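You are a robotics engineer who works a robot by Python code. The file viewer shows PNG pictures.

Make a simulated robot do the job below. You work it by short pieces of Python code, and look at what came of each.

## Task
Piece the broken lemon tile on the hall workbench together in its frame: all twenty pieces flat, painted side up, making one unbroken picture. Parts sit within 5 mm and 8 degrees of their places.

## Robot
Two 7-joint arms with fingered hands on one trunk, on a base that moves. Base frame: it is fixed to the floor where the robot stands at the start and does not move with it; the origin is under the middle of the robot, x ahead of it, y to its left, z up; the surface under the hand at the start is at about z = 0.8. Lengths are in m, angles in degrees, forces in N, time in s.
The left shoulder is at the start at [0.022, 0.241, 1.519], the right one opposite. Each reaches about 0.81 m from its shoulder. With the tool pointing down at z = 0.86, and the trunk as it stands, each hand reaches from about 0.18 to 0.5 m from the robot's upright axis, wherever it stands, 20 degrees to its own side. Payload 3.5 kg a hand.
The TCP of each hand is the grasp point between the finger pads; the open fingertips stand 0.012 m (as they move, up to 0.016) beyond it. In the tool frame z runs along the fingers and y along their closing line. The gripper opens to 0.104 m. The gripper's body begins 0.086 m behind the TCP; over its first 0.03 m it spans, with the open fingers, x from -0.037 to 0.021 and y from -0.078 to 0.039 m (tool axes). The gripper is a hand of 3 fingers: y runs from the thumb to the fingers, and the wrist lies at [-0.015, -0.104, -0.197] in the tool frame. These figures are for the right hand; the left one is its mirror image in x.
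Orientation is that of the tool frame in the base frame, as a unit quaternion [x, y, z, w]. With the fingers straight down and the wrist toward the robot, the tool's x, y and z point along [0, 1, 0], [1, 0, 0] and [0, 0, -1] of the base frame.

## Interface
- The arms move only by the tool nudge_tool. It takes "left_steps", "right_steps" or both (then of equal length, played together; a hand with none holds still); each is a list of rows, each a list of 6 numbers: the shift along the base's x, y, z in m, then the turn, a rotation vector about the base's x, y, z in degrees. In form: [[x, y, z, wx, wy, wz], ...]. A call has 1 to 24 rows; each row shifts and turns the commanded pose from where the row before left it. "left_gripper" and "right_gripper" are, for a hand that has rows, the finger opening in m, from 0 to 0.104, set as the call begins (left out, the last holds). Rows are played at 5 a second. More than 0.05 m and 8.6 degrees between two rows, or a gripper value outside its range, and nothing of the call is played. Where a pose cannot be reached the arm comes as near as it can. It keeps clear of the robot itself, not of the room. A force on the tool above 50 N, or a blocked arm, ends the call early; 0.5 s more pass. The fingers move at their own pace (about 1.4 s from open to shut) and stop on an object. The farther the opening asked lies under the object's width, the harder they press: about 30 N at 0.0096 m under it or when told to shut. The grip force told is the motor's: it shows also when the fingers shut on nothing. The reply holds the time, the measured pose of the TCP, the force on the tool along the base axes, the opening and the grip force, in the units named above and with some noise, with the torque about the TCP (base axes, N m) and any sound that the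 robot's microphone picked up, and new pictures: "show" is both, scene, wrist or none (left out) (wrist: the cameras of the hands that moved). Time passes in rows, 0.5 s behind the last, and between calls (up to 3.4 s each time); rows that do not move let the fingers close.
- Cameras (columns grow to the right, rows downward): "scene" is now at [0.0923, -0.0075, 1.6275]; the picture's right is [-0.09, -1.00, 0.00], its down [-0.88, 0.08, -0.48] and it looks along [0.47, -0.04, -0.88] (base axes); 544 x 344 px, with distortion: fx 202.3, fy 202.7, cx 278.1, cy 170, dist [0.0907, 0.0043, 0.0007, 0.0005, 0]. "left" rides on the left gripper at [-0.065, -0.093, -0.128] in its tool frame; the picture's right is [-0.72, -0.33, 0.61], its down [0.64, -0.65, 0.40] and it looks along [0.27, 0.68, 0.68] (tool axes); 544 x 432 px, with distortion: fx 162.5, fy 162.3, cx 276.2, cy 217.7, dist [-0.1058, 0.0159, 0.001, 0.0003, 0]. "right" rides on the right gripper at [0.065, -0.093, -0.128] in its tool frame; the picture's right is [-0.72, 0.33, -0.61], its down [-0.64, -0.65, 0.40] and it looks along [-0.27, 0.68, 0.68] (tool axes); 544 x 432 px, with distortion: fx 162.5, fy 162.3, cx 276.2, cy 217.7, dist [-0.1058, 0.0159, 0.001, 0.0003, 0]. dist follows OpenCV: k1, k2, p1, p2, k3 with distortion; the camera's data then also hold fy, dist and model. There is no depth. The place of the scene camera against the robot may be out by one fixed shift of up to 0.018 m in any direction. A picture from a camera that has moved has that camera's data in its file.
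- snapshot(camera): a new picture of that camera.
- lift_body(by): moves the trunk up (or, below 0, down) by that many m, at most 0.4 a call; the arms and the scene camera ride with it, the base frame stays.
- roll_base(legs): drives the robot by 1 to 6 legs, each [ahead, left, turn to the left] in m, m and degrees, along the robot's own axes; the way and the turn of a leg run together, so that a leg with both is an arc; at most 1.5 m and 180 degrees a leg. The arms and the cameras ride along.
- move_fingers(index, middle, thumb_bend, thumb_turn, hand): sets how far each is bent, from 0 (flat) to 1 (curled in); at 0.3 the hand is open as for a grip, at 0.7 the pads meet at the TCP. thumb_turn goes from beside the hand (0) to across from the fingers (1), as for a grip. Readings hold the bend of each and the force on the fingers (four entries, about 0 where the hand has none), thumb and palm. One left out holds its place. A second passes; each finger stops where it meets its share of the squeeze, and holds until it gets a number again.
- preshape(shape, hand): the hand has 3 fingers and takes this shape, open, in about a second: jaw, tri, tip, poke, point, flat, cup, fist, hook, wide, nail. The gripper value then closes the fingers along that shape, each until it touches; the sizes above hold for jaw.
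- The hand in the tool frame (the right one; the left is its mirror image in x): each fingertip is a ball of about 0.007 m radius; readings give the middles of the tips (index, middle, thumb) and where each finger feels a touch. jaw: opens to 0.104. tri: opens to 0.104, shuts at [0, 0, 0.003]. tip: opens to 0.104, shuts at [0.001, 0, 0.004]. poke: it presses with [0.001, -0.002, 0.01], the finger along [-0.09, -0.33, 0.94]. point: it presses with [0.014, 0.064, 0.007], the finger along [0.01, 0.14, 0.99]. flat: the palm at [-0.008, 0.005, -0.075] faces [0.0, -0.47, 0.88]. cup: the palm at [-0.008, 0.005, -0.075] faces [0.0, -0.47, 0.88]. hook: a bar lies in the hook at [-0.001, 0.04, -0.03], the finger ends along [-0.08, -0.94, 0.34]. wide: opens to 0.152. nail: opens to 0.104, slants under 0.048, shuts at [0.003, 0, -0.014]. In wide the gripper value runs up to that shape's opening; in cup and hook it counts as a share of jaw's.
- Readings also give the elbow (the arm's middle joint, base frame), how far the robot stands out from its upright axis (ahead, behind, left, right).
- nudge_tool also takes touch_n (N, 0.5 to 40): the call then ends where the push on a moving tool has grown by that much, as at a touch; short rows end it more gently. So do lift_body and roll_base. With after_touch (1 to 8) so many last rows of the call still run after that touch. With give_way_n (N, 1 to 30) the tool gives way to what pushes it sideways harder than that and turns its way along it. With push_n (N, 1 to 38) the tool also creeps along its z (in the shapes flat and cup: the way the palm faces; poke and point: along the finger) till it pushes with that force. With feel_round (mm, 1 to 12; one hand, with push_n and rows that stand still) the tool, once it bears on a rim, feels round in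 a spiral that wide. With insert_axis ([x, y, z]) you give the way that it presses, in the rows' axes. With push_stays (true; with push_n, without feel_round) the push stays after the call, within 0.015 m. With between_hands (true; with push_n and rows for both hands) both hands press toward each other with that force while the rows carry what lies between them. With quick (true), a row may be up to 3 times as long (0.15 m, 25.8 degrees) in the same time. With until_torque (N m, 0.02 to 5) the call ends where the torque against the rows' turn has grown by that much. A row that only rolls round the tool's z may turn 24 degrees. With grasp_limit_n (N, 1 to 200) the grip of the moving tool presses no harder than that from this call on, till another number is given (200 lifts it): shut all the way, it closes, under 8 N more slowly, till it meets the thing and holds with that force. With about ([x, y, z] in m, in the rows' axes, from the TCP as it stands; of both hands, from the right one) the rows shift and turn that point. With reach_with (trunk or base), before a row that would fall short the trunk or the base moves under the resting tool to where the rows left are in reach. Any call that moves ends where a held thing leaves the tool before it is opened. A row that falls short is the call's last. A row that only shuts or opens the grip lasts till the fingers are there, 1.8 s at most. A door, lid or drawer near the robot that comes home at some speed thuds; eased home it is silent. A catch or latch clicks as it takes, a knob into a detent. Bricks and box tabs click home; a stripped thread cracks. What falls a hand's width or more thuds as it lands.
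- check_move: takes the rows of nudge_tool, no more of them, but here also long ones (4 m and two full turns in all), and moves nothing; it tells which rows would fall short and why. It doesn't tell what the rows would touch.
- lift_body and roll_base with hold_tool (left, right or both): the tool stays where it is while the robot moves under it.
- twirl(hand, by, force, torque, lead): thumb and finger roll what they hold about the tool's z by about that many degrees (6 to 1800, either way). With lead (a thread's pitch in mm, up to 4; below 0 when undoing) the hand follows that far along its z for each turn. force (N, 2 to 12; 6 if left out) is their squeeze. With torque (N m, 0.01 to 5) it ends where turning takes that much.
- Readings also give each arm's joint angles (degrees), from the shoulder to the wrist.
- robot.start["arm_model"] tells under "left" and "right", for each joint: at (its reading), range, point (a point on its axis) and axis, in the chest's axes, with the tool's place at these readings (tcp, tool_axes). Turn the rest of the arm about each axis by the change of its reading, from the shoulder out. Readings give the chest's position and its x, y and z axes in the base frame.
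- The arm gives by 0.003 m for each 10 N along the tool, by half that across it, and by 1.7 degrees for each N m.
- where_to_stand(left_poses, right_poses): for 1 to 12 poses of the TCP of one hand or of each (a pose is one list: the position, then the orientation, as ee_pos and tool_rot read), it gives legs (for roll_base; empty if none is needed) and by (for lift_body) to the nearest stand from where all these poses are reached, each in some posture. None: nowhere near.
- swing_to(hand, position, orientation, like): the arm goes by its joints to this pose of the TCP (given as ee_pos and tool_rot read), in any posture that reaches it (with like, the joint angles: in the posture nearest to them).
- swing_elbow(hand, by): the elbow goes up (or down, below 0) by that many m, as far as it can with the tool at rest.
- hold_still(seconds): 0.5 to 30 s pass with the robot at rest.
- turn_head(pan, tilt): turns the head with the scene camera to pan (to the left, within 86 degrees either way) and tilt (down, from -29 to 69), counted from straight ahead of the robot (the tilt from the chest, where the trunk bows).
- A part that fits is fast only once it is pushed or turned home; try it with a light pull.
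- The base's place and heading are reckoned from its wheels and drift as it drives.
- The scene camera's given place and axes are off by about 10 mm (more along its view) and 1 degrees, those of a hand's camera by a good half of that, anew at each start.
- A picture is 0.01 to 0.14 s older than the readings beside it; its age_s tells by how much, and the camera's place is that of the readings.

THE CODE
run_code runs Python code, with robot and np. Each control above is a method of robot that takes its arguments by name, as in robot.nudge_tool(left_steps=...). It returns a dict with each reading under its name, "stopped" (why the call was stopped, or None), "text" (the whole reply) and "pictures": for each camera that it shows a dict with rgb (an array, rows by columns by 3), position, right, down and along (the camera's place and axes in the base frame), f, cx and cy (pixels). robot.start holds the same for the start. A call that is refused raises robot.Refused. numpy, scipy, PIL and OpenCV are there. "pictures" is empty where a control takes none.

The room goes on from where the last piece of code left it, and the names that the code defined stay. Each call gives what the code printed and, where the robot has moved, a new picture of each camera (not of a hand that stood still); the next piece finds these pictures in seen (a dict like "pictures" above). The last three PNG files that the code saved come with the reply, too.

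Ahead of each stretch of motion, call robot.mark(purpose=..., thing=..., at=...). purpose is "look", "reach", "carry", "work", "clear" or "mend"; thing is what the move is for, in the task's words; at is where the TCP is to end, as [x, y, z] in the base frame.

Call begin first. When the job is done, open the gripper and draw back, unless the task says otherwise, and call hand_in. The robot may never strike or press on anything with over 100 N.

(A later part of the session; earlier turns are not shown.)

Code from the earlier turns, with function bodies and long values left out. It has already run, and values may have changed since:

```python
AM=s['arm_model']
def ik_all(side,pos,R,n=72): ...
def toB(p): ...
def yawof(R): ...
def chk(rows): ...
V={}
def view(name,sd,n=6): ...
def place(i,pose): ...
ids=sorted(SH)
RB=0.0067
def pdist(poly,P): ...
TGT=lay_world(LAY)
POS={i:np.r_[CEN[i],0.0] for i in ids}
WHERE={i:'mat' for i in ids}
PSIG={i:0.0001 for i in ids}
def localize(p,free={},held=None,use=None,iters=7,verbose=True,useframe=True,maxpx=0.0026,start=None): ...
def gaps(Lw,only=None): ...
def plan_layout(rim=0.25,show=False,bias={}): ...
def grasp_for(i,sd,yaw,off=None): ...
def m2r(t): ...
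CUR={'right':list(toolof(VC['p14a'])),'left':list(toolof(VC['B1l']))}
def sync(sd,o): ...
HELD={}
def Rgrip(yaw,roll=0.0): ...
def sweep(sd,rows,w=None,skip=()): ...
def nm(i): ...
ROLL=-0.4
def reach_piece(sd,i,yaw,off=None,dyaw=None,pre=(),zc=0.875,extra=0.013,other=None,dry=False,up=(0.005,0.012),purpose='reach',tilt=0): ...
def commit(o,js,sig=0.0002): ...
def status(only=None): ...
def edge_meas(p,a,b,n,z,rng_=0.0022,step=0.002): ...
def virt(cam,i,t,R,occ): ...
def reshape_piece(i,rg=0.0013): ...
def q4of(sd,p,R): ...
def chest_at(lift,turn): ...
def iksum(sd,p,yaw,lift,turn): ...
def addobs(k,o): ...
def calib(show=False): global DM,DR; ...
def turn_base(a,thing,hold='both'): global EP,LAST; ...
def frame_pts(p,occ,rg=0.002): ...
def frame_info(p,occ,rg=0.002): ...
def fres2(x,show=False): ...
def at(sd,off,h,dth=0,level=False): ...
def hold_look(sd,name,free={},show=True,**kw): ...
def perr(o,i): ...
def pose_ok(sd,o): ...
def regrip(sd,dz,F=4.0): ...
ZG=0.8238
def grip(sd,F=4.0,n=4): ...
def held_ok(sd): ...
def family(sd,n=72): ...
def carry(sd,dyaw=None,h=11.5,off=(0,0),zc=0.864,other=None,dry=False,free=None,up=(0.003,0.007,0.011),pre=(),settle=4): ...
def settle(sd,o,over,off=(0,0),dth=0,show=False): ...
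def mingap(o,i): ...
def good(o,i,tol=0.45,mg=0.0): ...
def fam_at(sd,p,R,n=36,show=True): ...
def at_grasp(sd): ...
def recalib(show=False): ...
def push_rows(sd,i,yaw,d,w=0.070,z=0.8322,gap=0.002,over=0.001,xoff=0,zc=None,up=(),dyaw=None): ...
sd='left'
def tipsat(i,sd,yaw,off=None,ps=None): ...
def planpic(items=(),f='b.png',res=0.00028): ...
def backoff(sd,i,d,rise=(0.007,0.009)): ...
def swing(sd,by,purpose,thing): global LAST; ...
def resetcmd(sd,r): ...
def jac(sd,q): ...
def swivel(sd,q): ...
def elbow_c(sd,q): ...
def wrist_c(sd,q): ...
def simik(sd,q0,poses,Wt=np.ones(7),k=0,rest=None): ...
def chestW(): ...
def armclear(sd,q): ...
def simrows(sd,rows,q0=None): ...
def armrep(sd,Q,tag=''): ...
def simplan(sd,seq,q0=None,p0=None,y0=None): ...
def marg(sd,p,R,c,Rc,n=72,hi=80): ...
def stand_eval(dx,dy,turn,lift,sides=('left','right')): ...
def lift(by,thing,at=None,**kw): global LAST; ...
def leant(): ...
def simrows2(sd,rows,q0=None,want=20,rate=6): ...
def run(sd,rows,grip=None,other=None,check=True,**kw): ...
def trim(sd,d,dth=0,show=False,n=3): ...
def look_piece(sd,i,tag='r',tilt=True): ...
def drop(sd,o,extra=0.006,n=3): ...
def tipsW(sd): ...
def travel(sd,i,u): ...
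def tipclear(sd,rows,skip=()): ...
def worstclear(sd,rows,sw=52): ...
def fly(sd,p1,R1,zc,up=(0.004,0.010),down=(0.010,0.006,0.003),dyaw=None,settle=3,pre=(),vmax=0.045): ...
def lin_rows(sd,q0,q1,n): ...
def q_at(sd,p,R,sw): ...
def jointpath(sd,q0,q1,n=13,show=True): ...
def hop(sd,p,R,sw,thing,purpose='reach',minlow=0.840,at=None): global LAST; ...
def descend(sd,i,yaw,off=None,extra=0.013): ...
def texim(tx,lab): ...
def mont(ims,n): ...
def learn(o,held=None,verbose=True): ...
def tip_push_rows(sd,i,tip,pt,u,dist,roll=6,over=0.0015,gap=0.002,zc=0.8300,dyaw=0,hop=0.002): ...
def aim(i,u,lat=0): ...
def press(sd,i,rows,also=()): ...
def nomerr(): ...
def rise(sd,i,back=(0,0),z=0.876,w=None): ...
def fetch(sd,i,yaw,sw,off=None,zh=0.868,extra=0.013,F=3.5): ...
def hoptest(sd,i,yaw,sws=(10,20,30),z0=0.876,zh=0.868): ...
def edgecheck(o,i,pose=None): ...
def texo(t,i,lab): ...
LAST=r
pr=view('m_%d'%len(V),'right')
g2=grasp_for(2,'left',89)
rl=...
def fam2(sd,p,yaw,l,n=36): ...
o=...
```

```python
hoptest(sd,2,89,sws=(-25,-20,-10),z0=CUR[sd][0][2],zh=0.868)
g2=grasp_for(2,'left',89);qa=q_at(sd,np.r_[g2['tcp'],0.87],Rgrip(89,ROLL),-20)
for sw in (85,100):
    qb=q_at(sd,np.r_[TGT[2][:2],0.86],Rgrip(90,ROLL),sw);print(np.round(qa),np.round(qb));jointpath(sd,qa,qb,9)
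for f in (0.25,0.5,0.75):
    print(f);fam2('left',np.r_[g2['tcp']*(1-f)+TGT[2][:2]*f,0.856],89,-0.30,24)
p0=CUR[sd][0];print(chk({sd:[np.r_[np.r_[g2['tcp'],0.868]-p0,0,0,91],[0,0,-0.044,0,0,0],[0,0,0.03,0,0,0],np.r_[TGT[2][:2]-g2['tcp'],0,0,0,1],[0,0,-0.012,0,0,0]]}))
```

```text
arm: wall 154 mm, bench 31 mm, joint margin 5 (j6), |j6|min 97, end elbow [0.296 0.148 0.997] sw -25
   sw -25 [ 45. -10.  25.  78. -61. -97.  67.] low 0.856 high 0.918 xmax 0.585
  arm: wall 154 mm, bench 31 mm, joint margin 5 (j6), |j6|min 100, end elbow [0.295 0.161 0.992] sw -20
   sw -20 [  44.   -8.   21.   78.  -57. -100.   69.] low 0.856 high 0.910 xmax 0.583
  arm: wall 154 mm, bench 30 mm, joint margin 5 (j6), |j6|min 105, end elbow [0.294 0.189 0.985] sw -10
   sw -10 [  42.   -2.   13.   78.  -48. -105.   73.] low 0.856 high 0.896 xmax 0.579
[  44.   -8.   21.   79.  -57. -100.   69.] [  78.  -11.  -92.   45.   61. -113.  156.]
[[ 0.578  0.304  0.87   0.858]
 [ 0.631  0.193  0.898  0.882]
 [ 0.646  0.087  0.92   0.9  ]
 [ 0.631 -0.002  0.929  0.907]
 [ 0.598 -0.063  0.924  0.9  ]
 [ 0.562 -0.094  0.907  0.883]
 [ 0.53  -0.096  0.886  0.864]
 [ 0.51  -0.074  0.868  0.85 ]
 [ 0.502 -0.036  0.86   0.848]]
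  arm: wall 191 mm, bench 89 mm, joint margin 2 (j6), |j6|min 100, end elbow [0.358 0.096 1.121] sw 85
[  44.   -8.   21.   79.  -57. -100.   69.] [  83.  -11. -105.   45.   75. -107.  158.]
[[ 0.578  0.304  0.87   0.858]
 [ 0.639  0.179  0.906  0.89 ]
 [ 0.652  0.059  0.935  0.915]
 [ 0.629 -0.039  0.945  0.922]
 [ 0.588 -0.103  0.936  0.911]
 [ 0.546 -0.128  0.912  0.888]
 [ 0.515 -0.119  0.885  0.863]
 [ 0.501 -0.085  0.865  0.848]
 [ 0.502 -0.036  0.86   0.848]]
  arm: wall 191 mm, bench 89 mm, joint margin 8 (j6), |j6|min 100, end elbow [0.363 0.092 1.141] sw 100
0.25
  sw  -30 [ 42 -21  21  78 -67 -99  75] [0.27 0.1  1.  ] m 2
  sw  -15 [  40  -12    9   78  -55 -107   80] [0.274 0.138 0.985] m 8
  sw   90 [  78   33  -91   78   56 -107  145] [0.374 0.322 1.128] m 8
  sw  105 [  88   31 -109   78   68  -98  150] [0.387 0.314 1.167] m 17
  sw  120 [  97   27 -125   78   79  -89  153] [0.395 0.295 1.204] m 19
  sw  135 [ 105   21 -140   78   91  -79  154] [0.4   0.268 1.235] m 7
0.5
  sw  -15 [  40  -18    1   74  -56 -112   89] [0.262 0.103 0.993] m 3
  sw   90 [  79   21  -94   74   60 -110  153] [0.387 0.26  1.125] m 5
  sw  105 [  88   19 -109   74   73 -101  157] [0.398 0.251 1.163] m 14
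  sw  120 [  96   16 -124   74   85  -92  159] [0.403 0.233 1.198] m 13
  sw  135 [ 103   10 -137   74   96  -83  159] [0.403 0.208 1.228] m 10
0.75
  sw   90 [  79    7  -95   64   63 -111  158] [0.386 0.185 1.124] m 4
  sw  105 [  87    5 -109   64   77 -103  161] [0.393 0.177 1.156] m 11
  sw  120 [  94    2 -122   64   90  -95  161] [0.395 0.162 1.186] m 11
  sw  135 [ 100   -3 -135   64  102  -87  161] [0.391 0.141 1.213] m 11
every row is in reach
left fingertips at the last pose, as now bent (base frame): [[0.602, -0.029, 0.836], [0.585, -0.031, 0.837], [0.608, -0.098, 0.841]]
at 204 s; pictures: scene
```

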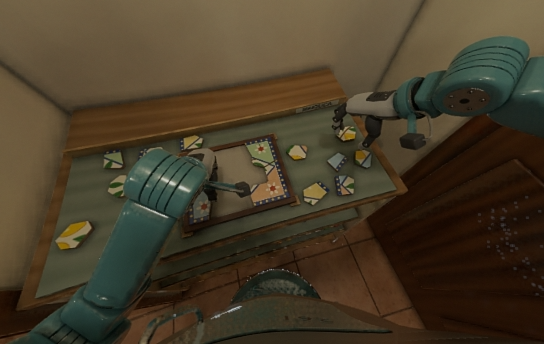

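```python
import io,contextlib
q0=np.array(LAST['left_joint angles']);res=[]
for x,y in ((0.578,0.304),(0.56,0.26),(0.54,0.2),(0.52,0.14)):
  for z in (0.93,0.96,0.99,1.02):
    for sw in (100,110,120):
        try: q1=q_at(sd,np.array([x,y,z]),Rgrip(89,ROLL),sw)
        except Exception: continue
        with contextlib.redirect_stdout(io.StringIO()):
            P,low=jointpath(sd,q0,q1,13,show=False);d=min(armclear(sd,q)[0] for q in np.linspace(q0,q1,13))
        d_=np.r_[g2['tcp'],0.85]-[x,y,z];Q=simrows(sd,np.r_[np.tile(np.r_[d_/6,0,0,0],(6,1)),[[0,0,-0.026,0,0,0]]],q1);rg=np.array(AM[sd]['range'])
        if low.min()>0.845: print((x,y,z,sw),round(swivel(sd,q1)),'low %.3f zmin %.3f wall %.0f m %.0f | then wall %.0f margin %.0f sw %.0f'%(low.min(),P[:,2].min(),d*1e3,np.minimum(q1-rg[:,0],rg[:,1]-q1).min(),min(armclear(sd,q)[0] for q in Q)*1e3,np.minimum(Q-rg[:,0],rg[:,1]-Q).min(),swivel(sd,Q[-1])))
```

```text
(0.578, 0.304, 0.96, 100) 100 low 0.846 zmin 0.862 wall 1 m 10 | then wall 3 margin 12 sw 106
(0.578, 0.304, 0.99, 100) 100 low 0.857 zmin 0.873 wall -1 m 8 | then wall 1 margin 10 sw 107
(0.578, 0.304, 0.99, 110) 110 low 0.853 zmin 0.870 wall 7 m 14 | then wall 10 margin 17 sw 117
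(0.578, 0.304, 1.02, 100) 100 low 0.867 zmin 0.883 wall -2 m 5 | then wall -0 margin 8 sw 108
(0.578, 0.304, 1.02, 110) 110 low 0.864 zmin 0.880 wall 7 m 12 | then wall 9 margin 15 sw 119
(0.578, 0.304, 1.02, 120) 120 low 0.856 zmin 0.874 wall 20 m 15 | then wall 23 margin 12 sw 128
(0.56, 0.26, 0.96, 100) 100 low 0.852 zmin 0.869 wall 18 m 7 | then wall 17 margin 9 sw 106
(0.56, 0.26, 0.96, 110) 110 low 0.847 zmin 0.865 wall 27 m 14 | then wall 27 margin 16 sw 116
(0.56, 0.26, 0.99, 100) 100 low 0.863 zmin 0.880 wall 16 m 4 | then wall 15 margin 7 sw 107
(0.56, 0.26, 0.99, 110) 110 low 0.860 zmin 0.878 wall 25 m 11 | then wall 24 margin 14 sw 117
(0.56, 0.26, 0.99, 120) 120 low 0.853 zmin 0.871 wall 39 m 18 | then wall 38 margin 14 sw 127
(0.56, 0.26, 1.02, 100) 102 low 0.872 zmin 0.886 wall 17 m 4 | then wall 15 margin 7 sw 110
(0.56, 0.26, 1.02, 110) 110 low 0.871 zmin 0.886 wall 24 m 9 | then wall 22 margin 12 sw 118
(0.56, 0.26, 1.02, 120) 120 low 0.865 zmin 0.883 wall 37 m 17 | then wall 37 margin 13 sw 128
(0.54, 0.2, 0.96, 100) 100 low 0.856 zmin 0.875 wall 53 m 3 | then wall 24 margin 6 sw 107
(0.54, 0.2, 0.96, 110) 110 low 0.852 zmin 0.872 wall 62 m 10 | then wall 34 margin 13 sw 116
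(0.54, 0.2, 0.99, 100) 102 low 0.868 zmin 0.886 wall 52 m 3 | then wall 27 margin 6 sw 109
(0.54, 0.2, 0.99, 110) 110 low 0.865 zmin 0.885 wall 59 m 8 | then wall 34 margin 11 sw 117
(0.54, 0.2, 0.99, 120) 120 low 0.860 zmin 0.880 wall 73 m 16 | then wall 48 margin 15 sw 126
(0.54, 0.2, 1.02, 100) 105 low 0.872 zmin 0.886 wall 53 m 2 | then wall 28 margin 6 sw 112
(0.54, 0.2, 1.02, 110) 110 low 0.872 zmin 0.886 wall 57 m 6 | then wall 34 margin 9 sw 117
(0.54, 0.2, 1.02, 120) 120 low 0.872 zmin 0.886 wall 70 m 13 | then wall 48 margin 14 sw 126
(0.52, 0.14, 0.96, 100) 102 low 0.858 zmin 0.880 wall 98 m 2 | then wall 27 margin 5 sw 109
(0.52, 0.14, 0.96, 110) 110 low 0.856 zmin 0.878 wall 105 m 8 | then wall 34 margin 11 sw 116
(0.52, 0.14, 0.96, 120) 120 low 0.850 zmin 0.872 wall 118 m 10 | then wall 47 margin 12 sw 125
(0.52, 0.14, 0.99, 100) 108 low 0.870 zmin 0.886 wall 99 m 4 | then wall 32 margin 7 sw 114
(0.52, 0.14, 0.99, 110) 110 low 0.869 zmin 0.886 wall 102 m 5 | then wall 34 margin 9 sw 116
(0.52, 0.14, 0.99, 120) 120 low 0.865 zmin 0.886 wall 114 m 11 | then wall 47 margin 13 sw 126
(0.52, 0.14, 1.02, 100) 110 low 0.872 zmin 0.886 wall 99 m 3 | then wall 35 margin 7 sw 116
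(0.52, 0.14, 1.02, 110) 110 low 0.872 zmin 0.886 wall 99 m 3 | then wall 35 margin 7 sw 116
(0.52, 0.14, 1.02, 120) 120 low 0.872 zmin 0.886 wall 111 m 10 | then wall 48 margin 14 sw 126
at 204 s; pictures: none, as the robot has not moved
```

```python
hop(sd,np.array([0.54,0.2,0.985]),Rgrip(89,ROLL),114,nm(2),minlow=0.85,at=np.r_[g2['tcp'],ZG]);print(swivel(sd,np.array(LAST['left_joint angles'])))
k='v2_%d'%len(V);o=localize(view(k,sd),free={2:(0.0005,1)});sync(sd,o);learn(o)
rows=reach_piece(sd,2,90,off=0.0005,zc=0.905,up=(),dry=True);d,z,m=armrep(sd,simrows(sd,rows))
if d>0.03 and m>8:
    o=reach_piece(sd,2,90,off=0.0005,zc=0.905,up=());learn(o)
    if pose_ok(sd,o): o=grip(sd,F=3.5);print(held_ok(sd));edgecheck(o,2)
```

```text
arm: wall 66 mm, bench 33 mm, joint margin 5 (j6), |j6|min 103, end elbow [0.384 0.318 1.274] sw 115
lowest tip 0.8607
left t 207.5 stop None pos [0.5405 0.2008 0.9845] err mm [-0.6  0.4 -0.3] rot err [-0.01 -0.23 -0.06] yaw 89.2 
   F [0.2, 0.0, -0.2] w 0.0541 g 0.0 q [109.9, 33.6, -114.9, 92.6, 84.4, -106.0, 154.3] elb [0.384 0.327 1.26 ] 
   tips [[-0.0057, 0.0337, 0.0044], [0.011, 0.0349, 0.0039], [-0.0006, -0.0347, 0.0027]] ff [0.0, 0.0, 0.0, 0.0, 0.0, 0.0] chest [ 0.0411 -0.0083  1.2157]
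111.0566877762452
cam shift [-0.9  -0.05 -0.58] [-0.07 -0.1   0.08] sig [0.42 0.49 0.33] step 0.002 frame ([7, 0, 6, 22], np.float64(0.3))
  1[0.2,0.3,0.2d r0.21 f0.7] 2[0.0,-0.2,-0.1d r0.18 f0.8] 3[-0.1,0.0,-0.1d r0.06 f0.8] 4[0.0,-0.1,-0.1d r0.10 f0.8] 6[-0.0,-0.4,0.0d r0.16 f0.7] 7[0.0,0.0,-0.1d r0.23 f0.8] 12[-0.1,-0.1,-0.1d r0.15 f0.8]
{'i': 2, 'sd': 'left', 'yaw': 90, 'off': np.float64(0.0005), 'tcp': array([0.5777, 0.3037]), 'w': np.float64(0.041), 'dy': np.float64(0.0011), 'angs': [4, 4, -12], 'worst': np.float64(11.618559614302262)}
clear mm {2: (4.7, 6)} rows 12
every row is in reach
left fingertips at the last pose, as now bent (base frame): [[0.616, 0.32, 0.821], [0.6, 0.317, 0.821], [0.623, 0.251, 0.822]]
  arm: wall 34 mm, bench 133 mm, joint margin 12 (j6), |j6|min 84, end elbow [0.38  0.339 1.176] sw 117
{'i': 2, 'sd': 'left', 'yaw': 90, 'off': np.float64(0.0005), 'tcp': array([0.5777, 0.3037]), 'w': np.float64(0.041), 'dy': np.float64(0.0011), 'angs': [4, 4, -12], 'worst': np.float64(11.618559614302262)}
clear mm {2: (4.7, 6)} rows 12
  arm: wall 34 mm, bench 133 mm, joint margin 12 (j6), |j6|min 84, end elbow [0.38  0.339 1.176] sw 117
  arm: wall 40 mm, bench 133 mm, joint margin 17 (j7), |j6|min 82, end elbow [0.383 0.335 1.183] sw 121
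left t 210.0 stop None pos [0.5801 0.3058 0.8242] err mm [-0.5  1.  -0.7] rot err [-0.23 -0.16 -0.07] yaw 90.3 
   F [0.5, -0.6, 0.6] w 0.0541 g 0.0 q [90.8, 36.2, -121.4, 71.0, 71.4, -84.2, 143.1] elb [0.38  0.337 1.173] 
   tips [[-0.0057, 0.0337, 0.0044], [0.011, 0.0349, 0.0039], [-0.0006, -0.0347, 0.0027]] ff [0.0, 0.1, 0.1, 0.0, 0.1, 0.0] chest [ 0.0418 -0.0079  1.2193]
cam shift [-0.8  -0.14 -0.61] [ 0.07 -0.01  0.16] sig [0.33 0.37 0.46] step 0.001 frame None
  2[-0.2,0.1,-0.0d r0.15 f0.6] 3[0.0,-0.0,-0.0d r0.12 f0.8] 7[-0.0,0.0,-0.1d r0.21 f0.6]
tool error mm [0.93 0.65 0.65] [0.09 0.21 0.12] None
left t 211.6 stop None pos [0.5809 0.3055 0.8238] err mm [ 0.4  0.7 -0.2] rot err [-0.23 -0.16 -0.07] yaw 90.3 
   F [-0.1, -0.3, -0.1] w 0.0373 g 3.7 q [90.7, 36.2, -121.4, 70.9, 71.4, -84.1, 143.1] elb [0.381 0.339 1.175] 
   tips [[-0.0062, 0.0235, 0.0043], [0.0119, 0.0242, 0.0034], [0.0001, -0.0286, 0.003]] ff [2.4, 1.2, 0.1, 0.1, 4.0, 0.0] chest [ 0.0417 -0.008   1.2193]
[[-0.0069, 0.0179, 0.0036], [0.0108, 0.0178, 0.0043], [0.0008, -0.0245, 0.0035]]
cam shift [-0.67  0.35 -0.56] [ 0.08 -0.03  0.17] sig [0.34 0.37 0.48] step 0.002 frame None
  2[-0.4,-1.1,-1.1d r0.15 f0.5] 3[0.0,-0.0,-0.0d r0.12 f0.8] 7[-0.0,0.0,-0.1d r0.21 f0.7]
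in hand [ 1.77 -2.15  2.12] tool [0.5783 0.3043 0.8236]
True
edges out of outline, mm ['rim:-0.23(16) turn 1.2', '13:0.00(7)']
at 212 s; pictures: scene, left, a.png
```

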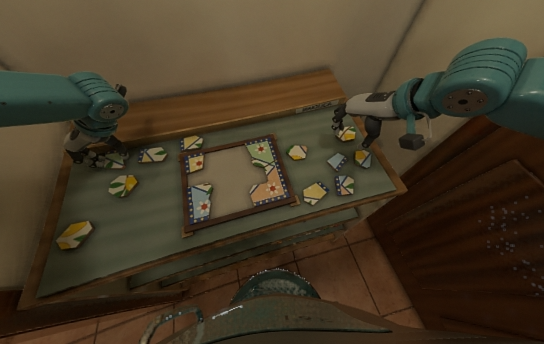

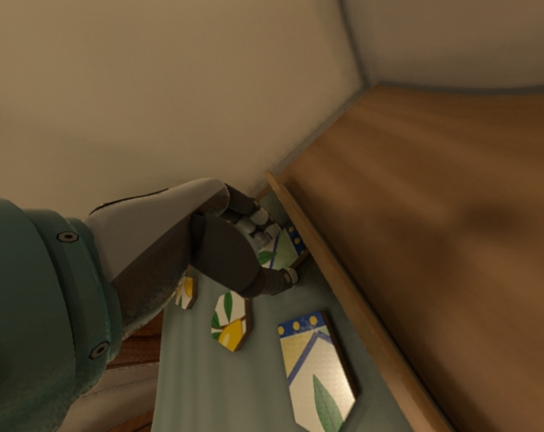

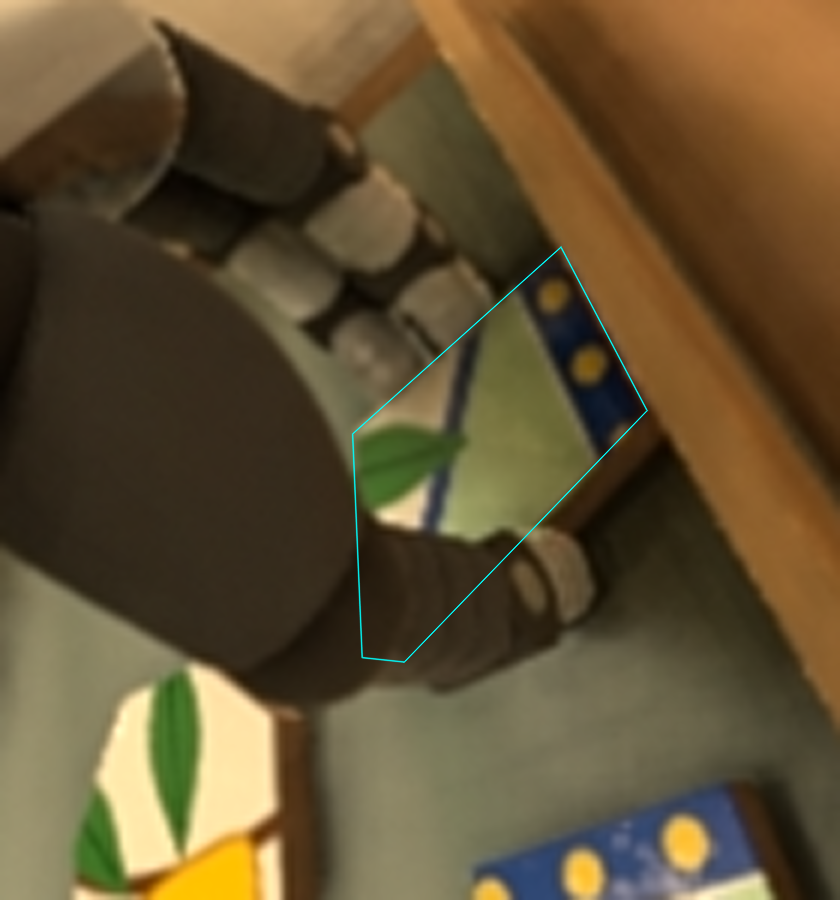

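```python
plan_layout(rim=0.2);L_={i:(POS[i] if WHERE[i]=='frame' else TGT[i]) for i in ids};L_[2]=TGT[2]+[-0.0006,0.0009,0];print({k:np.round(v,1).tolist() for k,v in gaps(L_,[2]).items()})
pre=[[0,0,0.003,0,0,0],[-0.002,0,0.007,0,0,0],[-0.003,0,0.011,0,0,0]]
rows=carry(sd,h=13,off=(-0.6,0.9),zc=0.858,pre=pre,up=(),dry=True);Q=simrows(sd,rows);armrep(sd,Q);print(np.round(Q[::3]).astype(int))
o=carry(sd,h=13,off=(-0.6,0.9),zc=0.858,pre=pre,up=());edgecheck(o,2)
```

```text
planned gaps min 0.24 mean 0.99 max 2.78
{(2, 3): [-0.4, -0.2], (2, 13): [2.4, 2.3], (2, 11): [1.2, 1.1], (2, 15): [-0.1, -0.0], (2, 'F'): [0.8, 0.9]}
clear mm {'lip': (6.4, 0), 11: (3.0, 19), 13: (3.0, 19)} rows 24
every row is in reach
left fingertips at the last pose, as now bent (base frame): [[0.602, -0.036, 0.841], [0.586, -0.039, 0.841], [0.608, -0.089, 0.842]]
  arm: wall 35 mm, bench 135 mm, joint margin 9 (j2), |j6|min 84, end elbow [0.359 0.083 1.143] sw 108
[[  91   36 -121   71   71  -84  143]
 [  94   38 -121   76   72  -87  144]
 [  94   35 -120   78   74  -90  149]
 [  93   21 -116   76   79  -97  158]
 [  89    3 -113   62   83 -102  162]
 [  86  -10 -112   46   84 -104  160]
 [  84  -13 -113   41   83 -103  158]
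 [  84  -14 -113   40   83 -103  158]]
clear mm {'lip': (6.4, 0), 11: (3.0, 19), 13: (3.0, 19)} rows 24
  arm: wall 35 mm, bench 135 mm, joint margin 9 (j2), |j6|min 84, end elbow [0.359 0.083 1.143] sw 108
  arm: wall 35 mm, bench 135 mm, joint margin 8 (j2), |j6|min 84, end elbow [0.359 0.079 1.151] sw 116
left t 216.5 stop None pos [ 0.5057 -0.0339  0.8444] err mm [-0.  -1.  -0.5] rot err [ 0.02 -0.07 -0.14] yaw 92.2 
   F [0.1, -0.3, -0.3] w 0.0365 g 2.9 q [80.1, -12.7, -101.9, 39.7, 71.1, -107.2, 156.8] elb [0.359 0.083 1.129] 
   tips [[-0.0062, 0.0235, 0.0043], [0.0109, 0.0229, 0.0041], [0.0001, -0.0286, 0.003]] ff [2.0, 1.5, 0.0, 0.0, 3.5, 0.0] chest [ 0.0411 -0.0084  1.2169]
[[-0.0073, 0.0183, 0.0039], [0.011, 0.0173, 0.0039], [0.0012, -0.0229, 0.0027]]
cam shift [ 0.05 -1.06  0.08] [-0.01 -0.07  0.07] sig [0.21 0.25 0.26] step 0.001 frame ([7, 21, 5, 0], np.float64(0.13))
  1[-0.0,0.2,-0.0d r0.18 f0.7] 4[-0.1,-0.0,0.0d r0.14 f0.8] 5[-0.0,0.1,-0.0d r0.15 f0.8] 8[0.1,0.1,-0.2d r0.11 f0.8] 10[0.1,0.1,-0.1d r0.12 f0.8] 11[0.0,0.1,0.1d r0.09 f0.8] 13[0.1,-0.0,0.1d r0.16 f0.7] 14[-0.0,-0.1,-0.2d r0.26 f0.9]
  held moved (world axes) [ 0.38 -0.32 -0.17] [ 0.6  -0.49  0.7 ] rel 0.16 frac 0.45 sig [0.15 0.24 0.3  0.58 0.48 0.32]
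piece 2 vs target: xy mm [-0.84  0.03] bottom over floor 12.52 rot [ 0.69 -0.59  0.56]
gaps {(2, 13): [2.0, 1.4], (2, 11): [0.3, 0.1], (2, 'F'): [1.2, 0.9]}
err [-0.79  0.09 12.52  0.56]
edges out of outline, mm ['rim:-0.37(15) turn 0.7', '13:0.12(9)', '3:-0.63(4)']
at 217 s; pictures: scene, left, a.png
```

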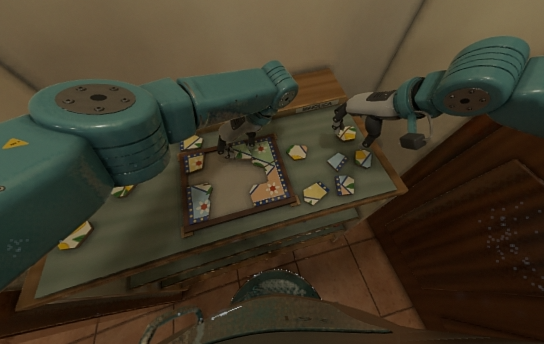

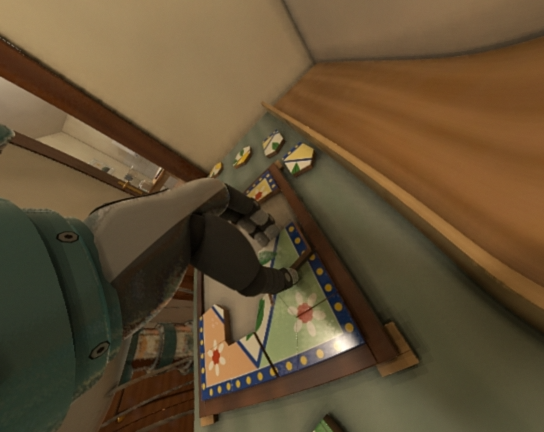

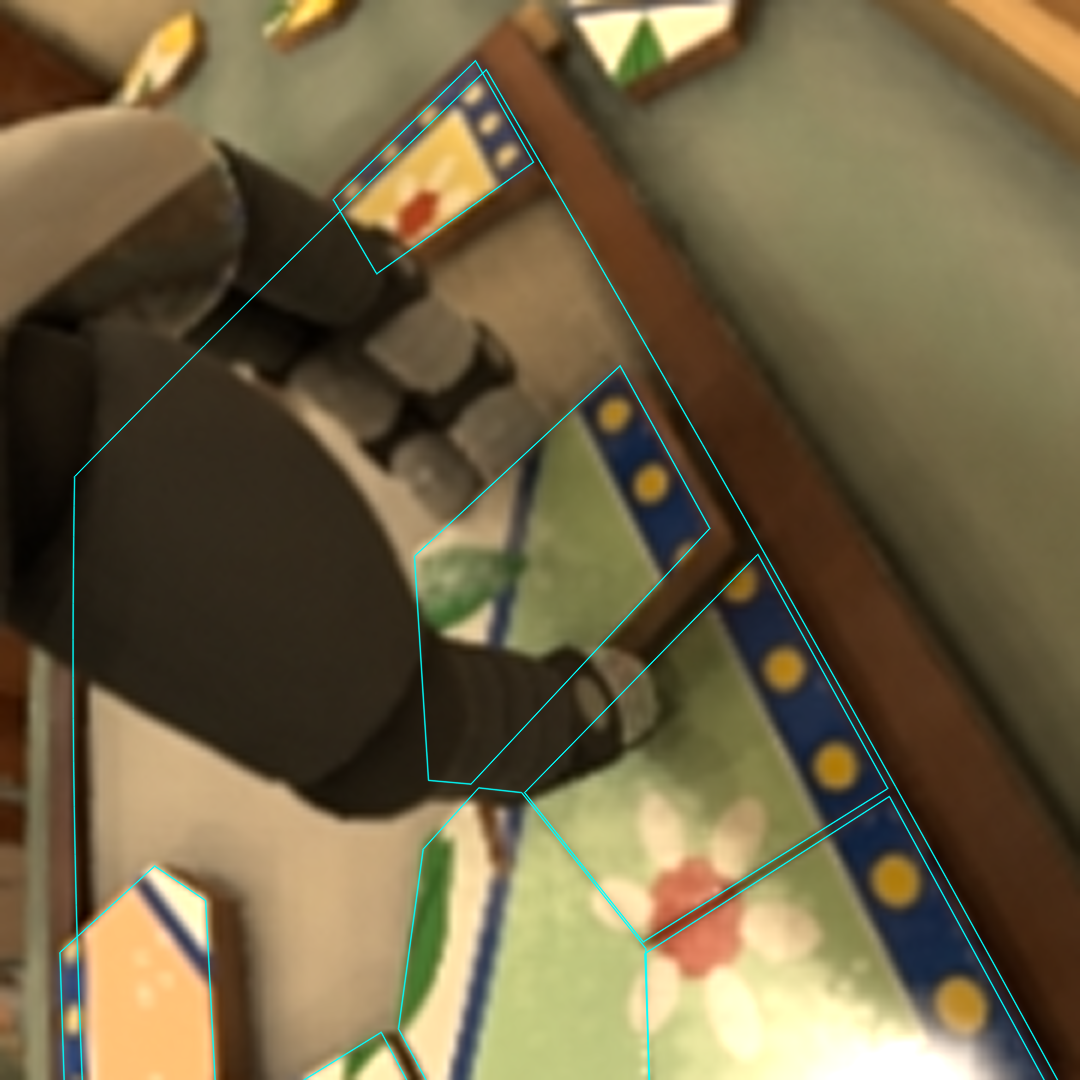

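```python
def settle(sd,o,over,off=(0,0),dth=0,show=True):
    i=HELD[sd][0];e=perr(o,i);h={'rim':8.3,'piece':12.2 if sd=='left' else 11.8}[over]-HELD[sd+'0'][0][2]*1e3 if isinstance(over,str) else over
    o=trim(sd,(off[0]-e[0],off[1]-e[1],h-e[2]),dth-e[3],show=show);print('err',np.round(perr(o,i),2));return o
o=settle(sd,o,'piece',off=(-0.45,0.7),dth=0.1)
if mingap(o,2)>0.45: o=drop(sd,o);learn(o)
```

```text
left t 217.6 stop None pos [ 0.5054 -0.033   0.8419] err mm [-0.7 -0.7 -0.5] rot err [-0.11 -0.18 -0.26] yaw 91.7 
   F [-0.6, -1.0, 0.3] w 0.0365 g 3.9 q [79.9, -12.6, -102.0, 39.7, 70.8, -106.8, 156.4] elb [0.356 0.086 1.129] 
   tips [[-0.0062, 0.0235, 0.0043], [0.0109, 0.0229, 0.0041], [-0.0012, -0.0286, 0.0035]] ff [2.0, 1.4, 0.1, 0.0, 4.4, 0.1] chest [ 0.0409 -0.0085  1.2169]
[[-0.0066, 0.0179, 0.0039], [0.0107, 0.0174, 0.0041], [0.0001, -0.0248, 0.0055]] [0.0, -0.15, 0.25]
cam shift [-0.16 -1.49 -0.27] [-0.06 -0.05  0.14] sig [0.21 0.25 0.25] step 0.001 frame ([6, 21, 5, 0], np.float64(0.15))
  1[-0.0,0.2,-0.0d r0.17 f0.7] 4[-0.1,-0.0,0.0d r0.15 f0.8] 5[-0.0,0.2,-0.1d r0.16 f0.8] 8[0.1,0.1,-0.1d r0.11 f0.8] 10[0.0,0.1,-0.1d r0.12 f0.8] 11[0.0,0.0,0.1d r0.08 f0.8] 13[0.1,-0.1,0.2d r0.16 f0.7] 14[-0.0,-0.1,-0.2d r0.28 f0.9]
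  held moved (world axes) [ 0.37 -0.28 -0.18] [ 0.68 -0.44  0.65] rel 0.17 frac 0.44 sig [0.15 0.24 0.3  0.6  0.51 0.33]
piece 2 vs target: xy mm [-0.58  0.13] bottom over floor 10.22 rot [ 0.75 -0.53  0.01]
gaps {(2, 13): [1.8, 1.8], (2, 11): [0.6, 0.5], (2, 'F'): [0.7, 0.8]}
err [-0.53  0.19 10.22  0.  ]
left t 219.2 stop None pos [ 0.5054 -0.0328  0.842 ] err mm [-0.7 -0.5 -0.4] rot err [ 0.01 -0.18 -0.26] yaw 91.7 
   F [0.5, -1.0, 0.1] w 0.0457 g 0.1 q [79.9, -12.6, -102.0, 39.7, 70.8, -106.9, 156.4] elb [0.356 0.086 1.129] 
   tips [[-0.0063, 0.0299, 0.0041], [0.0115, 0.0301, 0.0035], [0.0002, -0.0317, 0.003]] ff [0.0, 0.0, 0.1, 0.1, 0.0, 0.0] chest [ 0.041  -0.0085  1.2169]
None
2 [ 0.5015 -0.0355  0.8292] [-0.82 -0.13 -0.  ] sig [0.35 0.53 0.77 0.73 0.66 0.39]
cam shift [-0.06 -1.34 -0.21] [-0.05 -0.04  0.16] sig [0.23 0.27 0.26] step 0.001 frame ([6, 20, 6, 0], np.float64(0.18))
  1[-0.0,0.2,0.0d r0.18 f0.7] 2[-0.3,0.7,-0.9d r0.19 f0.6] 4[-0.1,-0.0,0.0d r0.15 f0.8] 5[-0.0,0.1,-0.1d r0.15 f0.8] 8[0.1,0.1,-0.1d r0.11 f0.8] 10[0.1,0.1,-0.1d r0.12 f0.8] 11[0.1,0.0,0.1d r0.08 f0.8] 13[0.2,-0.2,0.4d r0.18 f0.6] 14[-0.0,-0.1,-0.2d r0.28 f0.9]
shift [-0.3   0.66 -0.92]
gaps {(2, 13): [1.9, 3.1], (2, 11): [1.0, 1.1], (2, 'F'): [0.7, 1.4]}
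at 219 s; pictures: scene, left, a.png
```

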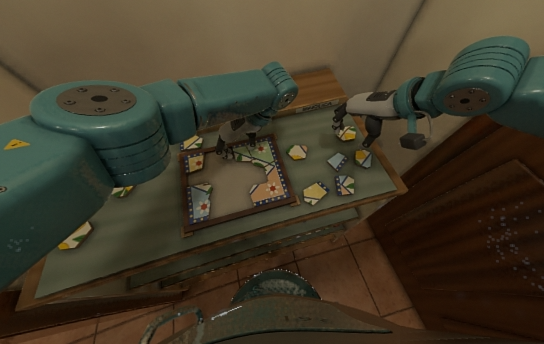

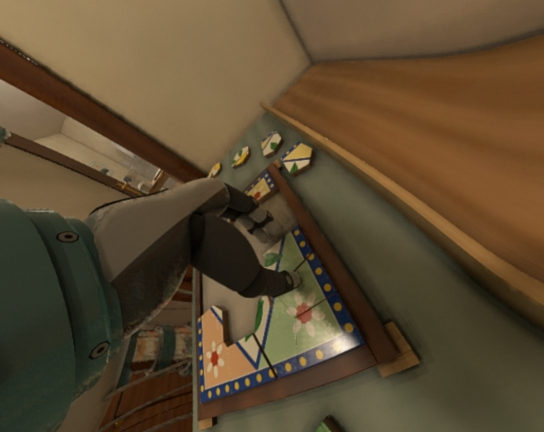

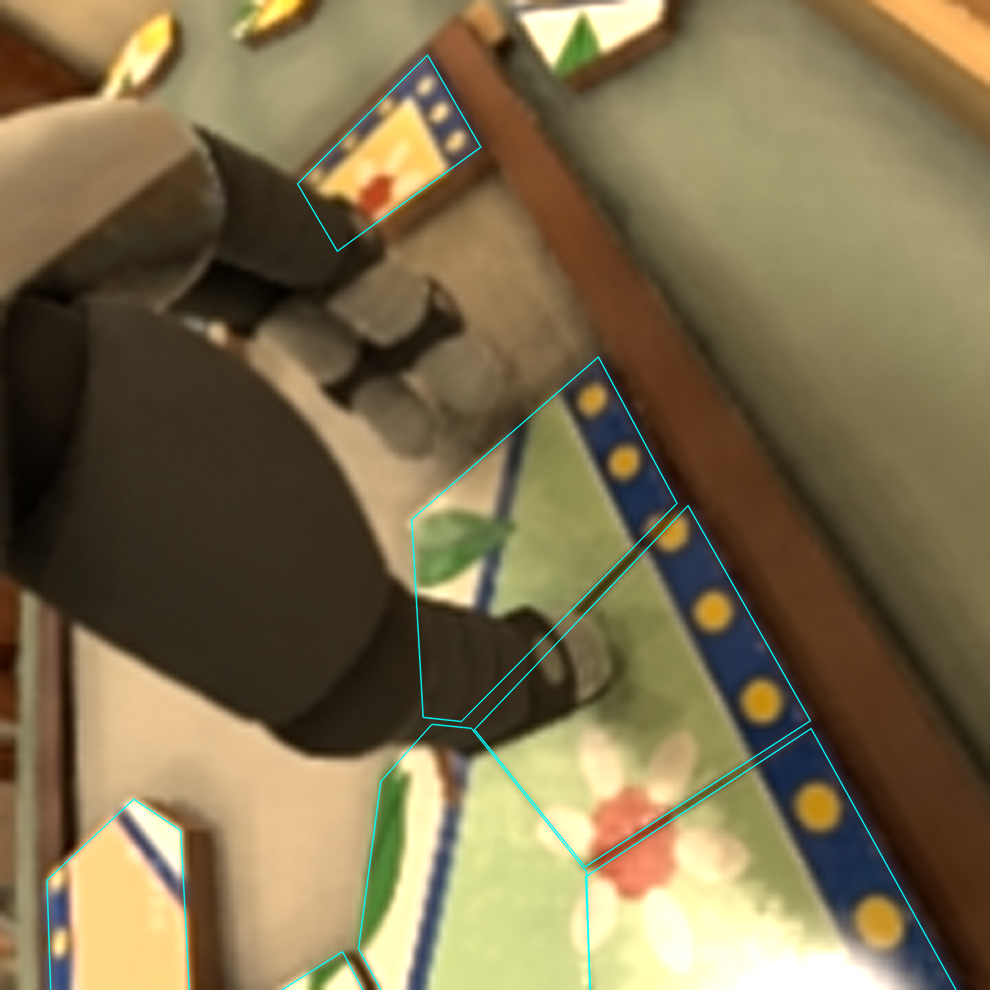

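```python
def both_push(sd,i,u,dist,roll=6,**kw):
    T=tipsW(sd);u=np.array(u,float)/np.linalg.norm(u);c=T[:2].mean(0)[:2];pl=place(i,POS[i]);s=np.arange(0,0.04,0.0001)
    tr=[s[np.argmax(pdist(pl,T[k][:2]+s[:,None]*u)<RB)] for k in (0,1)];print('travel',np.round(tr,4));pt=c+u*(np.mean(tr)+RB)
    rows=tip_push_rows(sd,i,(0,1),pt,u,dist,roll=roll,**kw);tipclear(sd,rows);return rows
rows=both_push(sd,2,(0.5,-0.87),0.0016,roll=9,over=0.0018);print(np.round(rows,4));print(chk({sd:rows}))
```

```text
travel [0.0042 0.0051]
0 [0.8325 0.8331 0.8412] ['2:1.9', '2:3.0', '13:5.1']
1 [0.8297 0.8303 0.8398] ['2:1.3', '2:2.3', '13:3.7']
3 [0.8297 0.8303 0.8398] ['2:-1.1', '2:-0.1', '13:3.7']
4 [0.8297 0.8303 0.8398] ['2:-3.5', '2:-2.5', '13:3.7']
[[ 0.0013 -0.0016 -0.0017 -7.6473 -0.2041  0.0138]
 [-0.      0.0002 -0.0022 -1.3495 -0.036   0.0024]
 [ 0.      0.      0.      0.      0.      0.    ]
 [ 0.0013 -0.0023  0.      0.      0.      0.    ]
 [ 0.0013 -0.0023  0.      0.      0.      0.    ]
 [ 0.      0.      0.      0.      0.      0.    ]
 [ 0.      0.      0.      0.      0.      0.    ]]
every row is in reach
left fingertips at the last pose, as now bent (base frame): [[0.607, -0.035, 0.83], [0.59, -0.039, 0.83], [0.614, -0.096, 0.84]]
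at 219 s; pictures: scene
```

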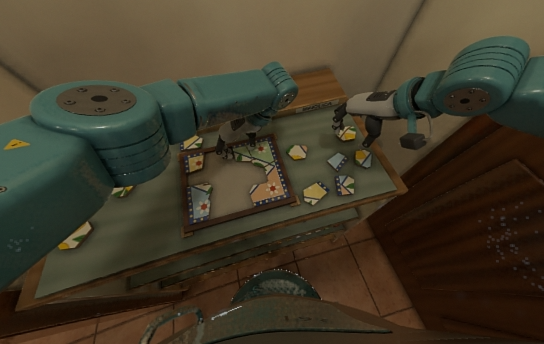

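```python
rows=np.concatenate([[rows[0]*[0.5,0.5,0.1,0.5,0.5,0.5]],[rows[0]*[0.5,0.5,0.9,0.5,0.5,0.5]],rows[1:]])
o=press(sd,2,rows,also=[11,13]);learn(o)
```

```text
left t 221.1 stop None pos [ 0.5111 -0.0383  0.8384] err mm [ 0.9  0.1 -0.2] rot err [0.04 0.13 0.11] yaw 92.1 
   F [0.3, 0.7, 0.5] w 0.0462 g 0.1 q [80.1, -5.0, -97.7, 50.8, 71.4, -101.9, 160.1] elb [0.374 0.122 1.127] 
   tips [[-0.0058, 0.0314, 0.0046], [0.0109, 0.0312, 0.0033], [0.0002, -0.0317, 0.003]] ff [0.4, 0.3, 0.1, 0.1, 0.1, 0.0] chest [ 0.0411 -0.0084  1.2169]
[[-0.006, 0.0243, 0.005], [0.011, 0.0236, 0.0058], None] [0.0, 0.54, -0.03]
2 [ 0.5014 -0.0366  0.8283] [-0.77  0.04 -1.23] sig [0.46 0.53 0.98 0.97 0.88 0.45]
cam shift [-0.15 -1.51 -0.07] [0.09 0.   0.08] sig [0.22 0.28 0.24] step 0.006 frame ([7, 21, 8, 0], np.float64(0.22))
  1[0.0,0.2,-0.0d r0.14 f0.7] 2[0.2,-1.5,-1.3d r0.20 f0.6] 4[-0.2,-0.0,0.0d r0.10 f0.8] 5[-0.0,0.1,-0.1d r0.16 f0.8] 8[0.1,0.1,-0.1d r0.11 f0.8] 10[0.1,0.1,-0.2d r0.13 f0.8] 11[0.1,-0.0,-0.1d r0.08 f0.7] 13[-0.1,-0.1,-0.5d r0.15 f0.5] 14[0.1,-0.1,0.0d r0.24 f0.8]
shift [ 0.23 -1.53 -1.34]
gaps {(2, 13): [0.0, 2.1], (2, 11): [-0.0, 0.3], (2, 'F'): [-0.0, 1.5]}
gaps {(2, 13): [0.0, 2.1], (2, 11): [-0.0, 0.3], (13, 14): [0.4, 1.4], (11, 13): [0.3, 0.1], (11, 14): [-0.4, 0.4], (10, 11): [3.8, 3.3], (13, 'F'): [-0.2, -0.0], (11, 'R'): [-0.2, -0.0]}
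at 221 s; pictures: scene, left, a.png
```

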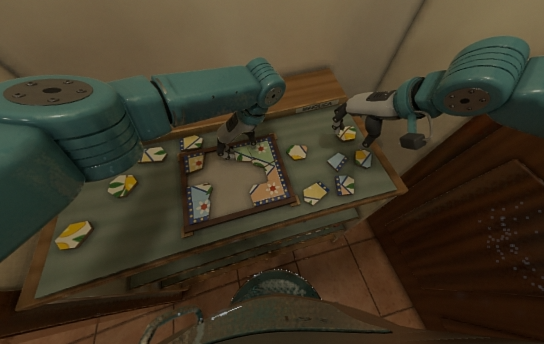

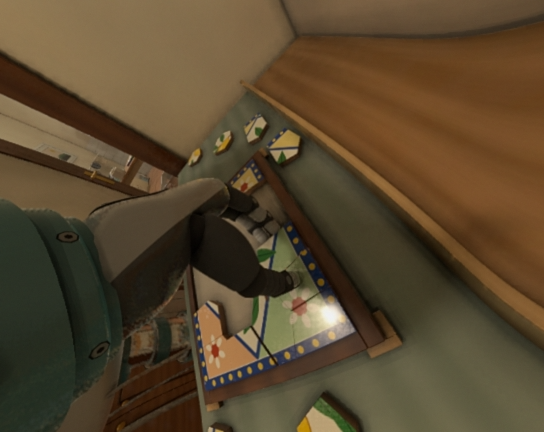

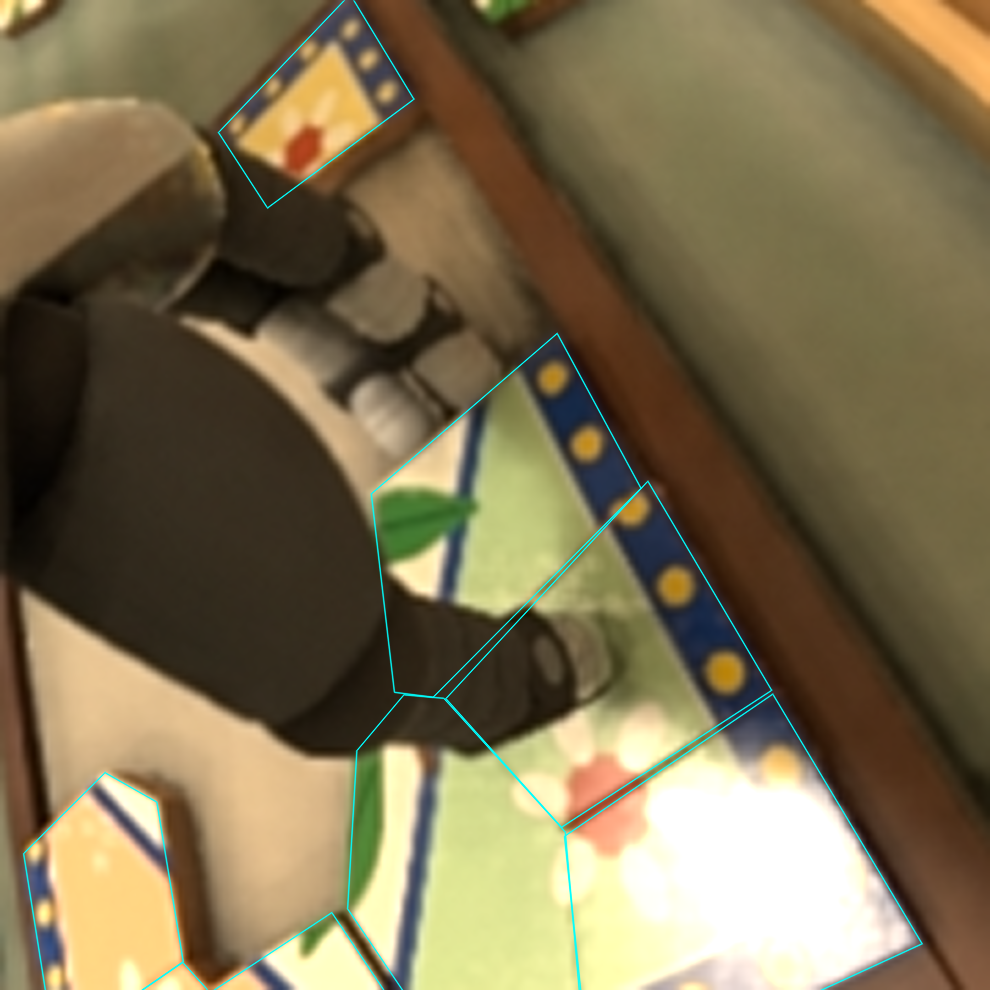

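```python
plan_layout(rim=0.1,show=True);nomerr();planpic([(3,'left',81),(4,'left',80)])
for yaw in (76,81,86):
    g=grasp_for(3,'left',yaw);print(yaw,{k:(np.round(v,4) if k in('tcp','w','dy','off') else v) for k,v in g.items()})
print('pick3');fam2('left',[0.567,0.208,0.85],81,-0.3,24);print('place3');fam2('left',[0.5,0.008,0.842],1,-0.3,24)
print('pick4');fam2('left',[0.583,0.102,0.85],80,-0.3,24);print('place4');fam2('left',[0.454,0.089,0.84],82,-0.3,24)
```

```text
planned gaps min 0.15 mean 1.01 max 3.19
{(1, 20): [1.1, 0.6], (1, 4): [1.4, 0.5], (3, 20): [0.5, 1.0], (3, 7): [0.9, 1.0], (3, 15): [1.1, 0.9], (2, 3): [0.4, 2.1], (2, 15): [0.1, 1.0], (11, 15): [1.7, 1.8], (11, 16): [3.2, 2.1], (10, 16): [1.3, 0.4], (5, 16): [1.3, 1.4], (8, 19): [1.3, 1.1], (8, 9): [1.0, 0.7], (8, 16): [1.6, 1.2], (17, 19): [1.3, 1.2], (17, 18): [0.8, 0.7], (12, 17): [1.0, 0.9], (12, 18): [1.1, 0.9], (6, 18): [1.8, 1.0], (6, 7): [1.1, 2.6], (4, 20): [1.3, 1.0], (4, 6): [1.0, 0.7], (4, 7): [0.8, 0.7], (18, 19): [1.1, 1.8], (7, 20): [1.0, 1.1], (7, 18): [0.6, 0.8], (7, 9): [0.8, 1.0], (7, 15): [1.3, 0.7], (9, 19): [0.5, 0.6], (9, 18): [0.9, 1.1], (9, 15): [0.9, 0.3], (9, 16): [0.9, 1.3], (15, 16): [0.5, 1.0], (20, 'F'): [0.7, 0.9], (3, 'F'): [0.4, 0.9], (19, 'N'): [0.4, 0.4], (17, 'N'): [0.5, 0.6], (4, 'L'): [0.7, 0.5]}
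{1: [0.5, 0.8, 0.2], 2: [-0.1, -0.6, -2.1], 5: [-1.2, -1.2, 0.2], 6: [-1.2, 1.6, -0.2], 8: [-1.1, -1.8, 0.8], 10: [-1.8, -1.5, 0.2], 11: [1.6, -1.2, -0.6], 12: [-0.9, 0.8, 0.0], 13: [1.1, -0.8, -0.4], 14: [0.9, -1.4, 0.6]}
76 {'i': 3, 'sd': 'left', 'yaw': 76, 'off': np.float64(0.001), 'tcp': array([0.5672, 0.2057]), 'w': np.float64(0.072), 'dy': np.float64(0.0015), 'angs': [5, 5, 18], 'worst': np.float64(17.875211220493828)}
81 {'i': 3, 'sd': 'left', 'yaw': 81, 'off': np.float64(0.001), 'tcp': array([0.5673, 0.2053]), 'w': np.float64(0.0729), 'dy': np.float64(-0.0), 'angs': [0, 0, -2], 'worst': np.float64(17.26387800700959)}
86 {'i': 3, 'sd': 'left', 'yaw': 86, 'off': np.float64(-0.003), 'tcp': array([0.5636, 0.206 ]), 'w': np.float64(0.0735), 'dy': np.float64(-0.0015), 'angs': [-5, -5, 3], 'worst': np.float64(19.123404850377078)}
pick3
  sw  -15 [  38  -13    8   79  -54 -103   75] [0.267 0.135 0.981] m 10
  sw    0 [  38   -3   -4   79  -41 -110   82] [0.276 0.176 0.975] m 5
  sw   75 [  66   31  -74   79   38 -111  132] [0.358 0.317 1.086] m 4
  sw   90 [  77   32  -92   79   52 -104  140] [0.374 0.319 1.125] m 11
  sw  105 [  88   31 -109   79   64  -96  145] [0.387 0.31  1.164] m 19
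  sw  120 [  97   27 -125   79   75  -86  148] [0.396 0.292 1.201] m 22
  sw  135 [ 104   20 -140   79   86  -77  150] [0.401 0.264 1.232] m 7
place3
  sw  -15 [ 15 -19 -14 104 -30 -81  18] [0.15  0.113 0.94 ] m 4
  sw   -0 [ 19  -8 -23 104 -22 -86  29] [0.178 0.16  0.931] m 15
  sw   15 [ 24   2 -32 104 -14 -90  40] [0.211 0.203 0.935] m 25
  sw   30 [ 31  11 -43 104  -5 -92  52] [0.247 0.241 0.952] m 23
  sw   45 [ 40  19 -55 104   4 -92  65] [0.284 0.271 0.98 ] m 23
  sw   60 [ 50  24 -68 104  13 -90  77] [0.32  0.289 1.017] m 25
  sw   75 [ 63  27 -84 104  21 -87  89] [0.351 0.296 1.062] m 28
  sw   90 [ 75  27 -99 104  29 -82 100] [0.377 0.291 1.11 ] m 33
  sw  105 [  87   23 -114  104   35  -75  110] [0.394 0.273 1.159] m 33
  sw  120 [  98   18 -127  104   41  -68  121] [0.403 0.245 1.206] m 20
  sw  135 [ 106   10 -139  104   45  -59  131] [0.401 0.208 1.246] m 8
pick4
  sw  -15 [  48  -19    2   59  -55 -103   89] [0.289 0.094 1.021] m 4
  sw    0 [  48  -12  -11   59  -40 -109   95] [0.301 0.122 1.016] m 6
  sw   75 [  72   12  -79   59   40 -109  133] [0.378 0.214 1.095] m 6
  sw   90 [  79   12  -94   59   54 -104  139] [0.389 0.214 1.124] m 11
  sw  105 [  86   11 -108   59   68  -97  143] [0.396 0.207 1.153] m 18
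  sw  120 [  93    8 -122   59   81  -90  145] [0.399 0.193 1.18 ] m 25
  sw  135 [  98    3 -136   59   94  -82  145] [0.399 0.174 1.204] m 11
place4
at 221 s; pictures: b.png
```

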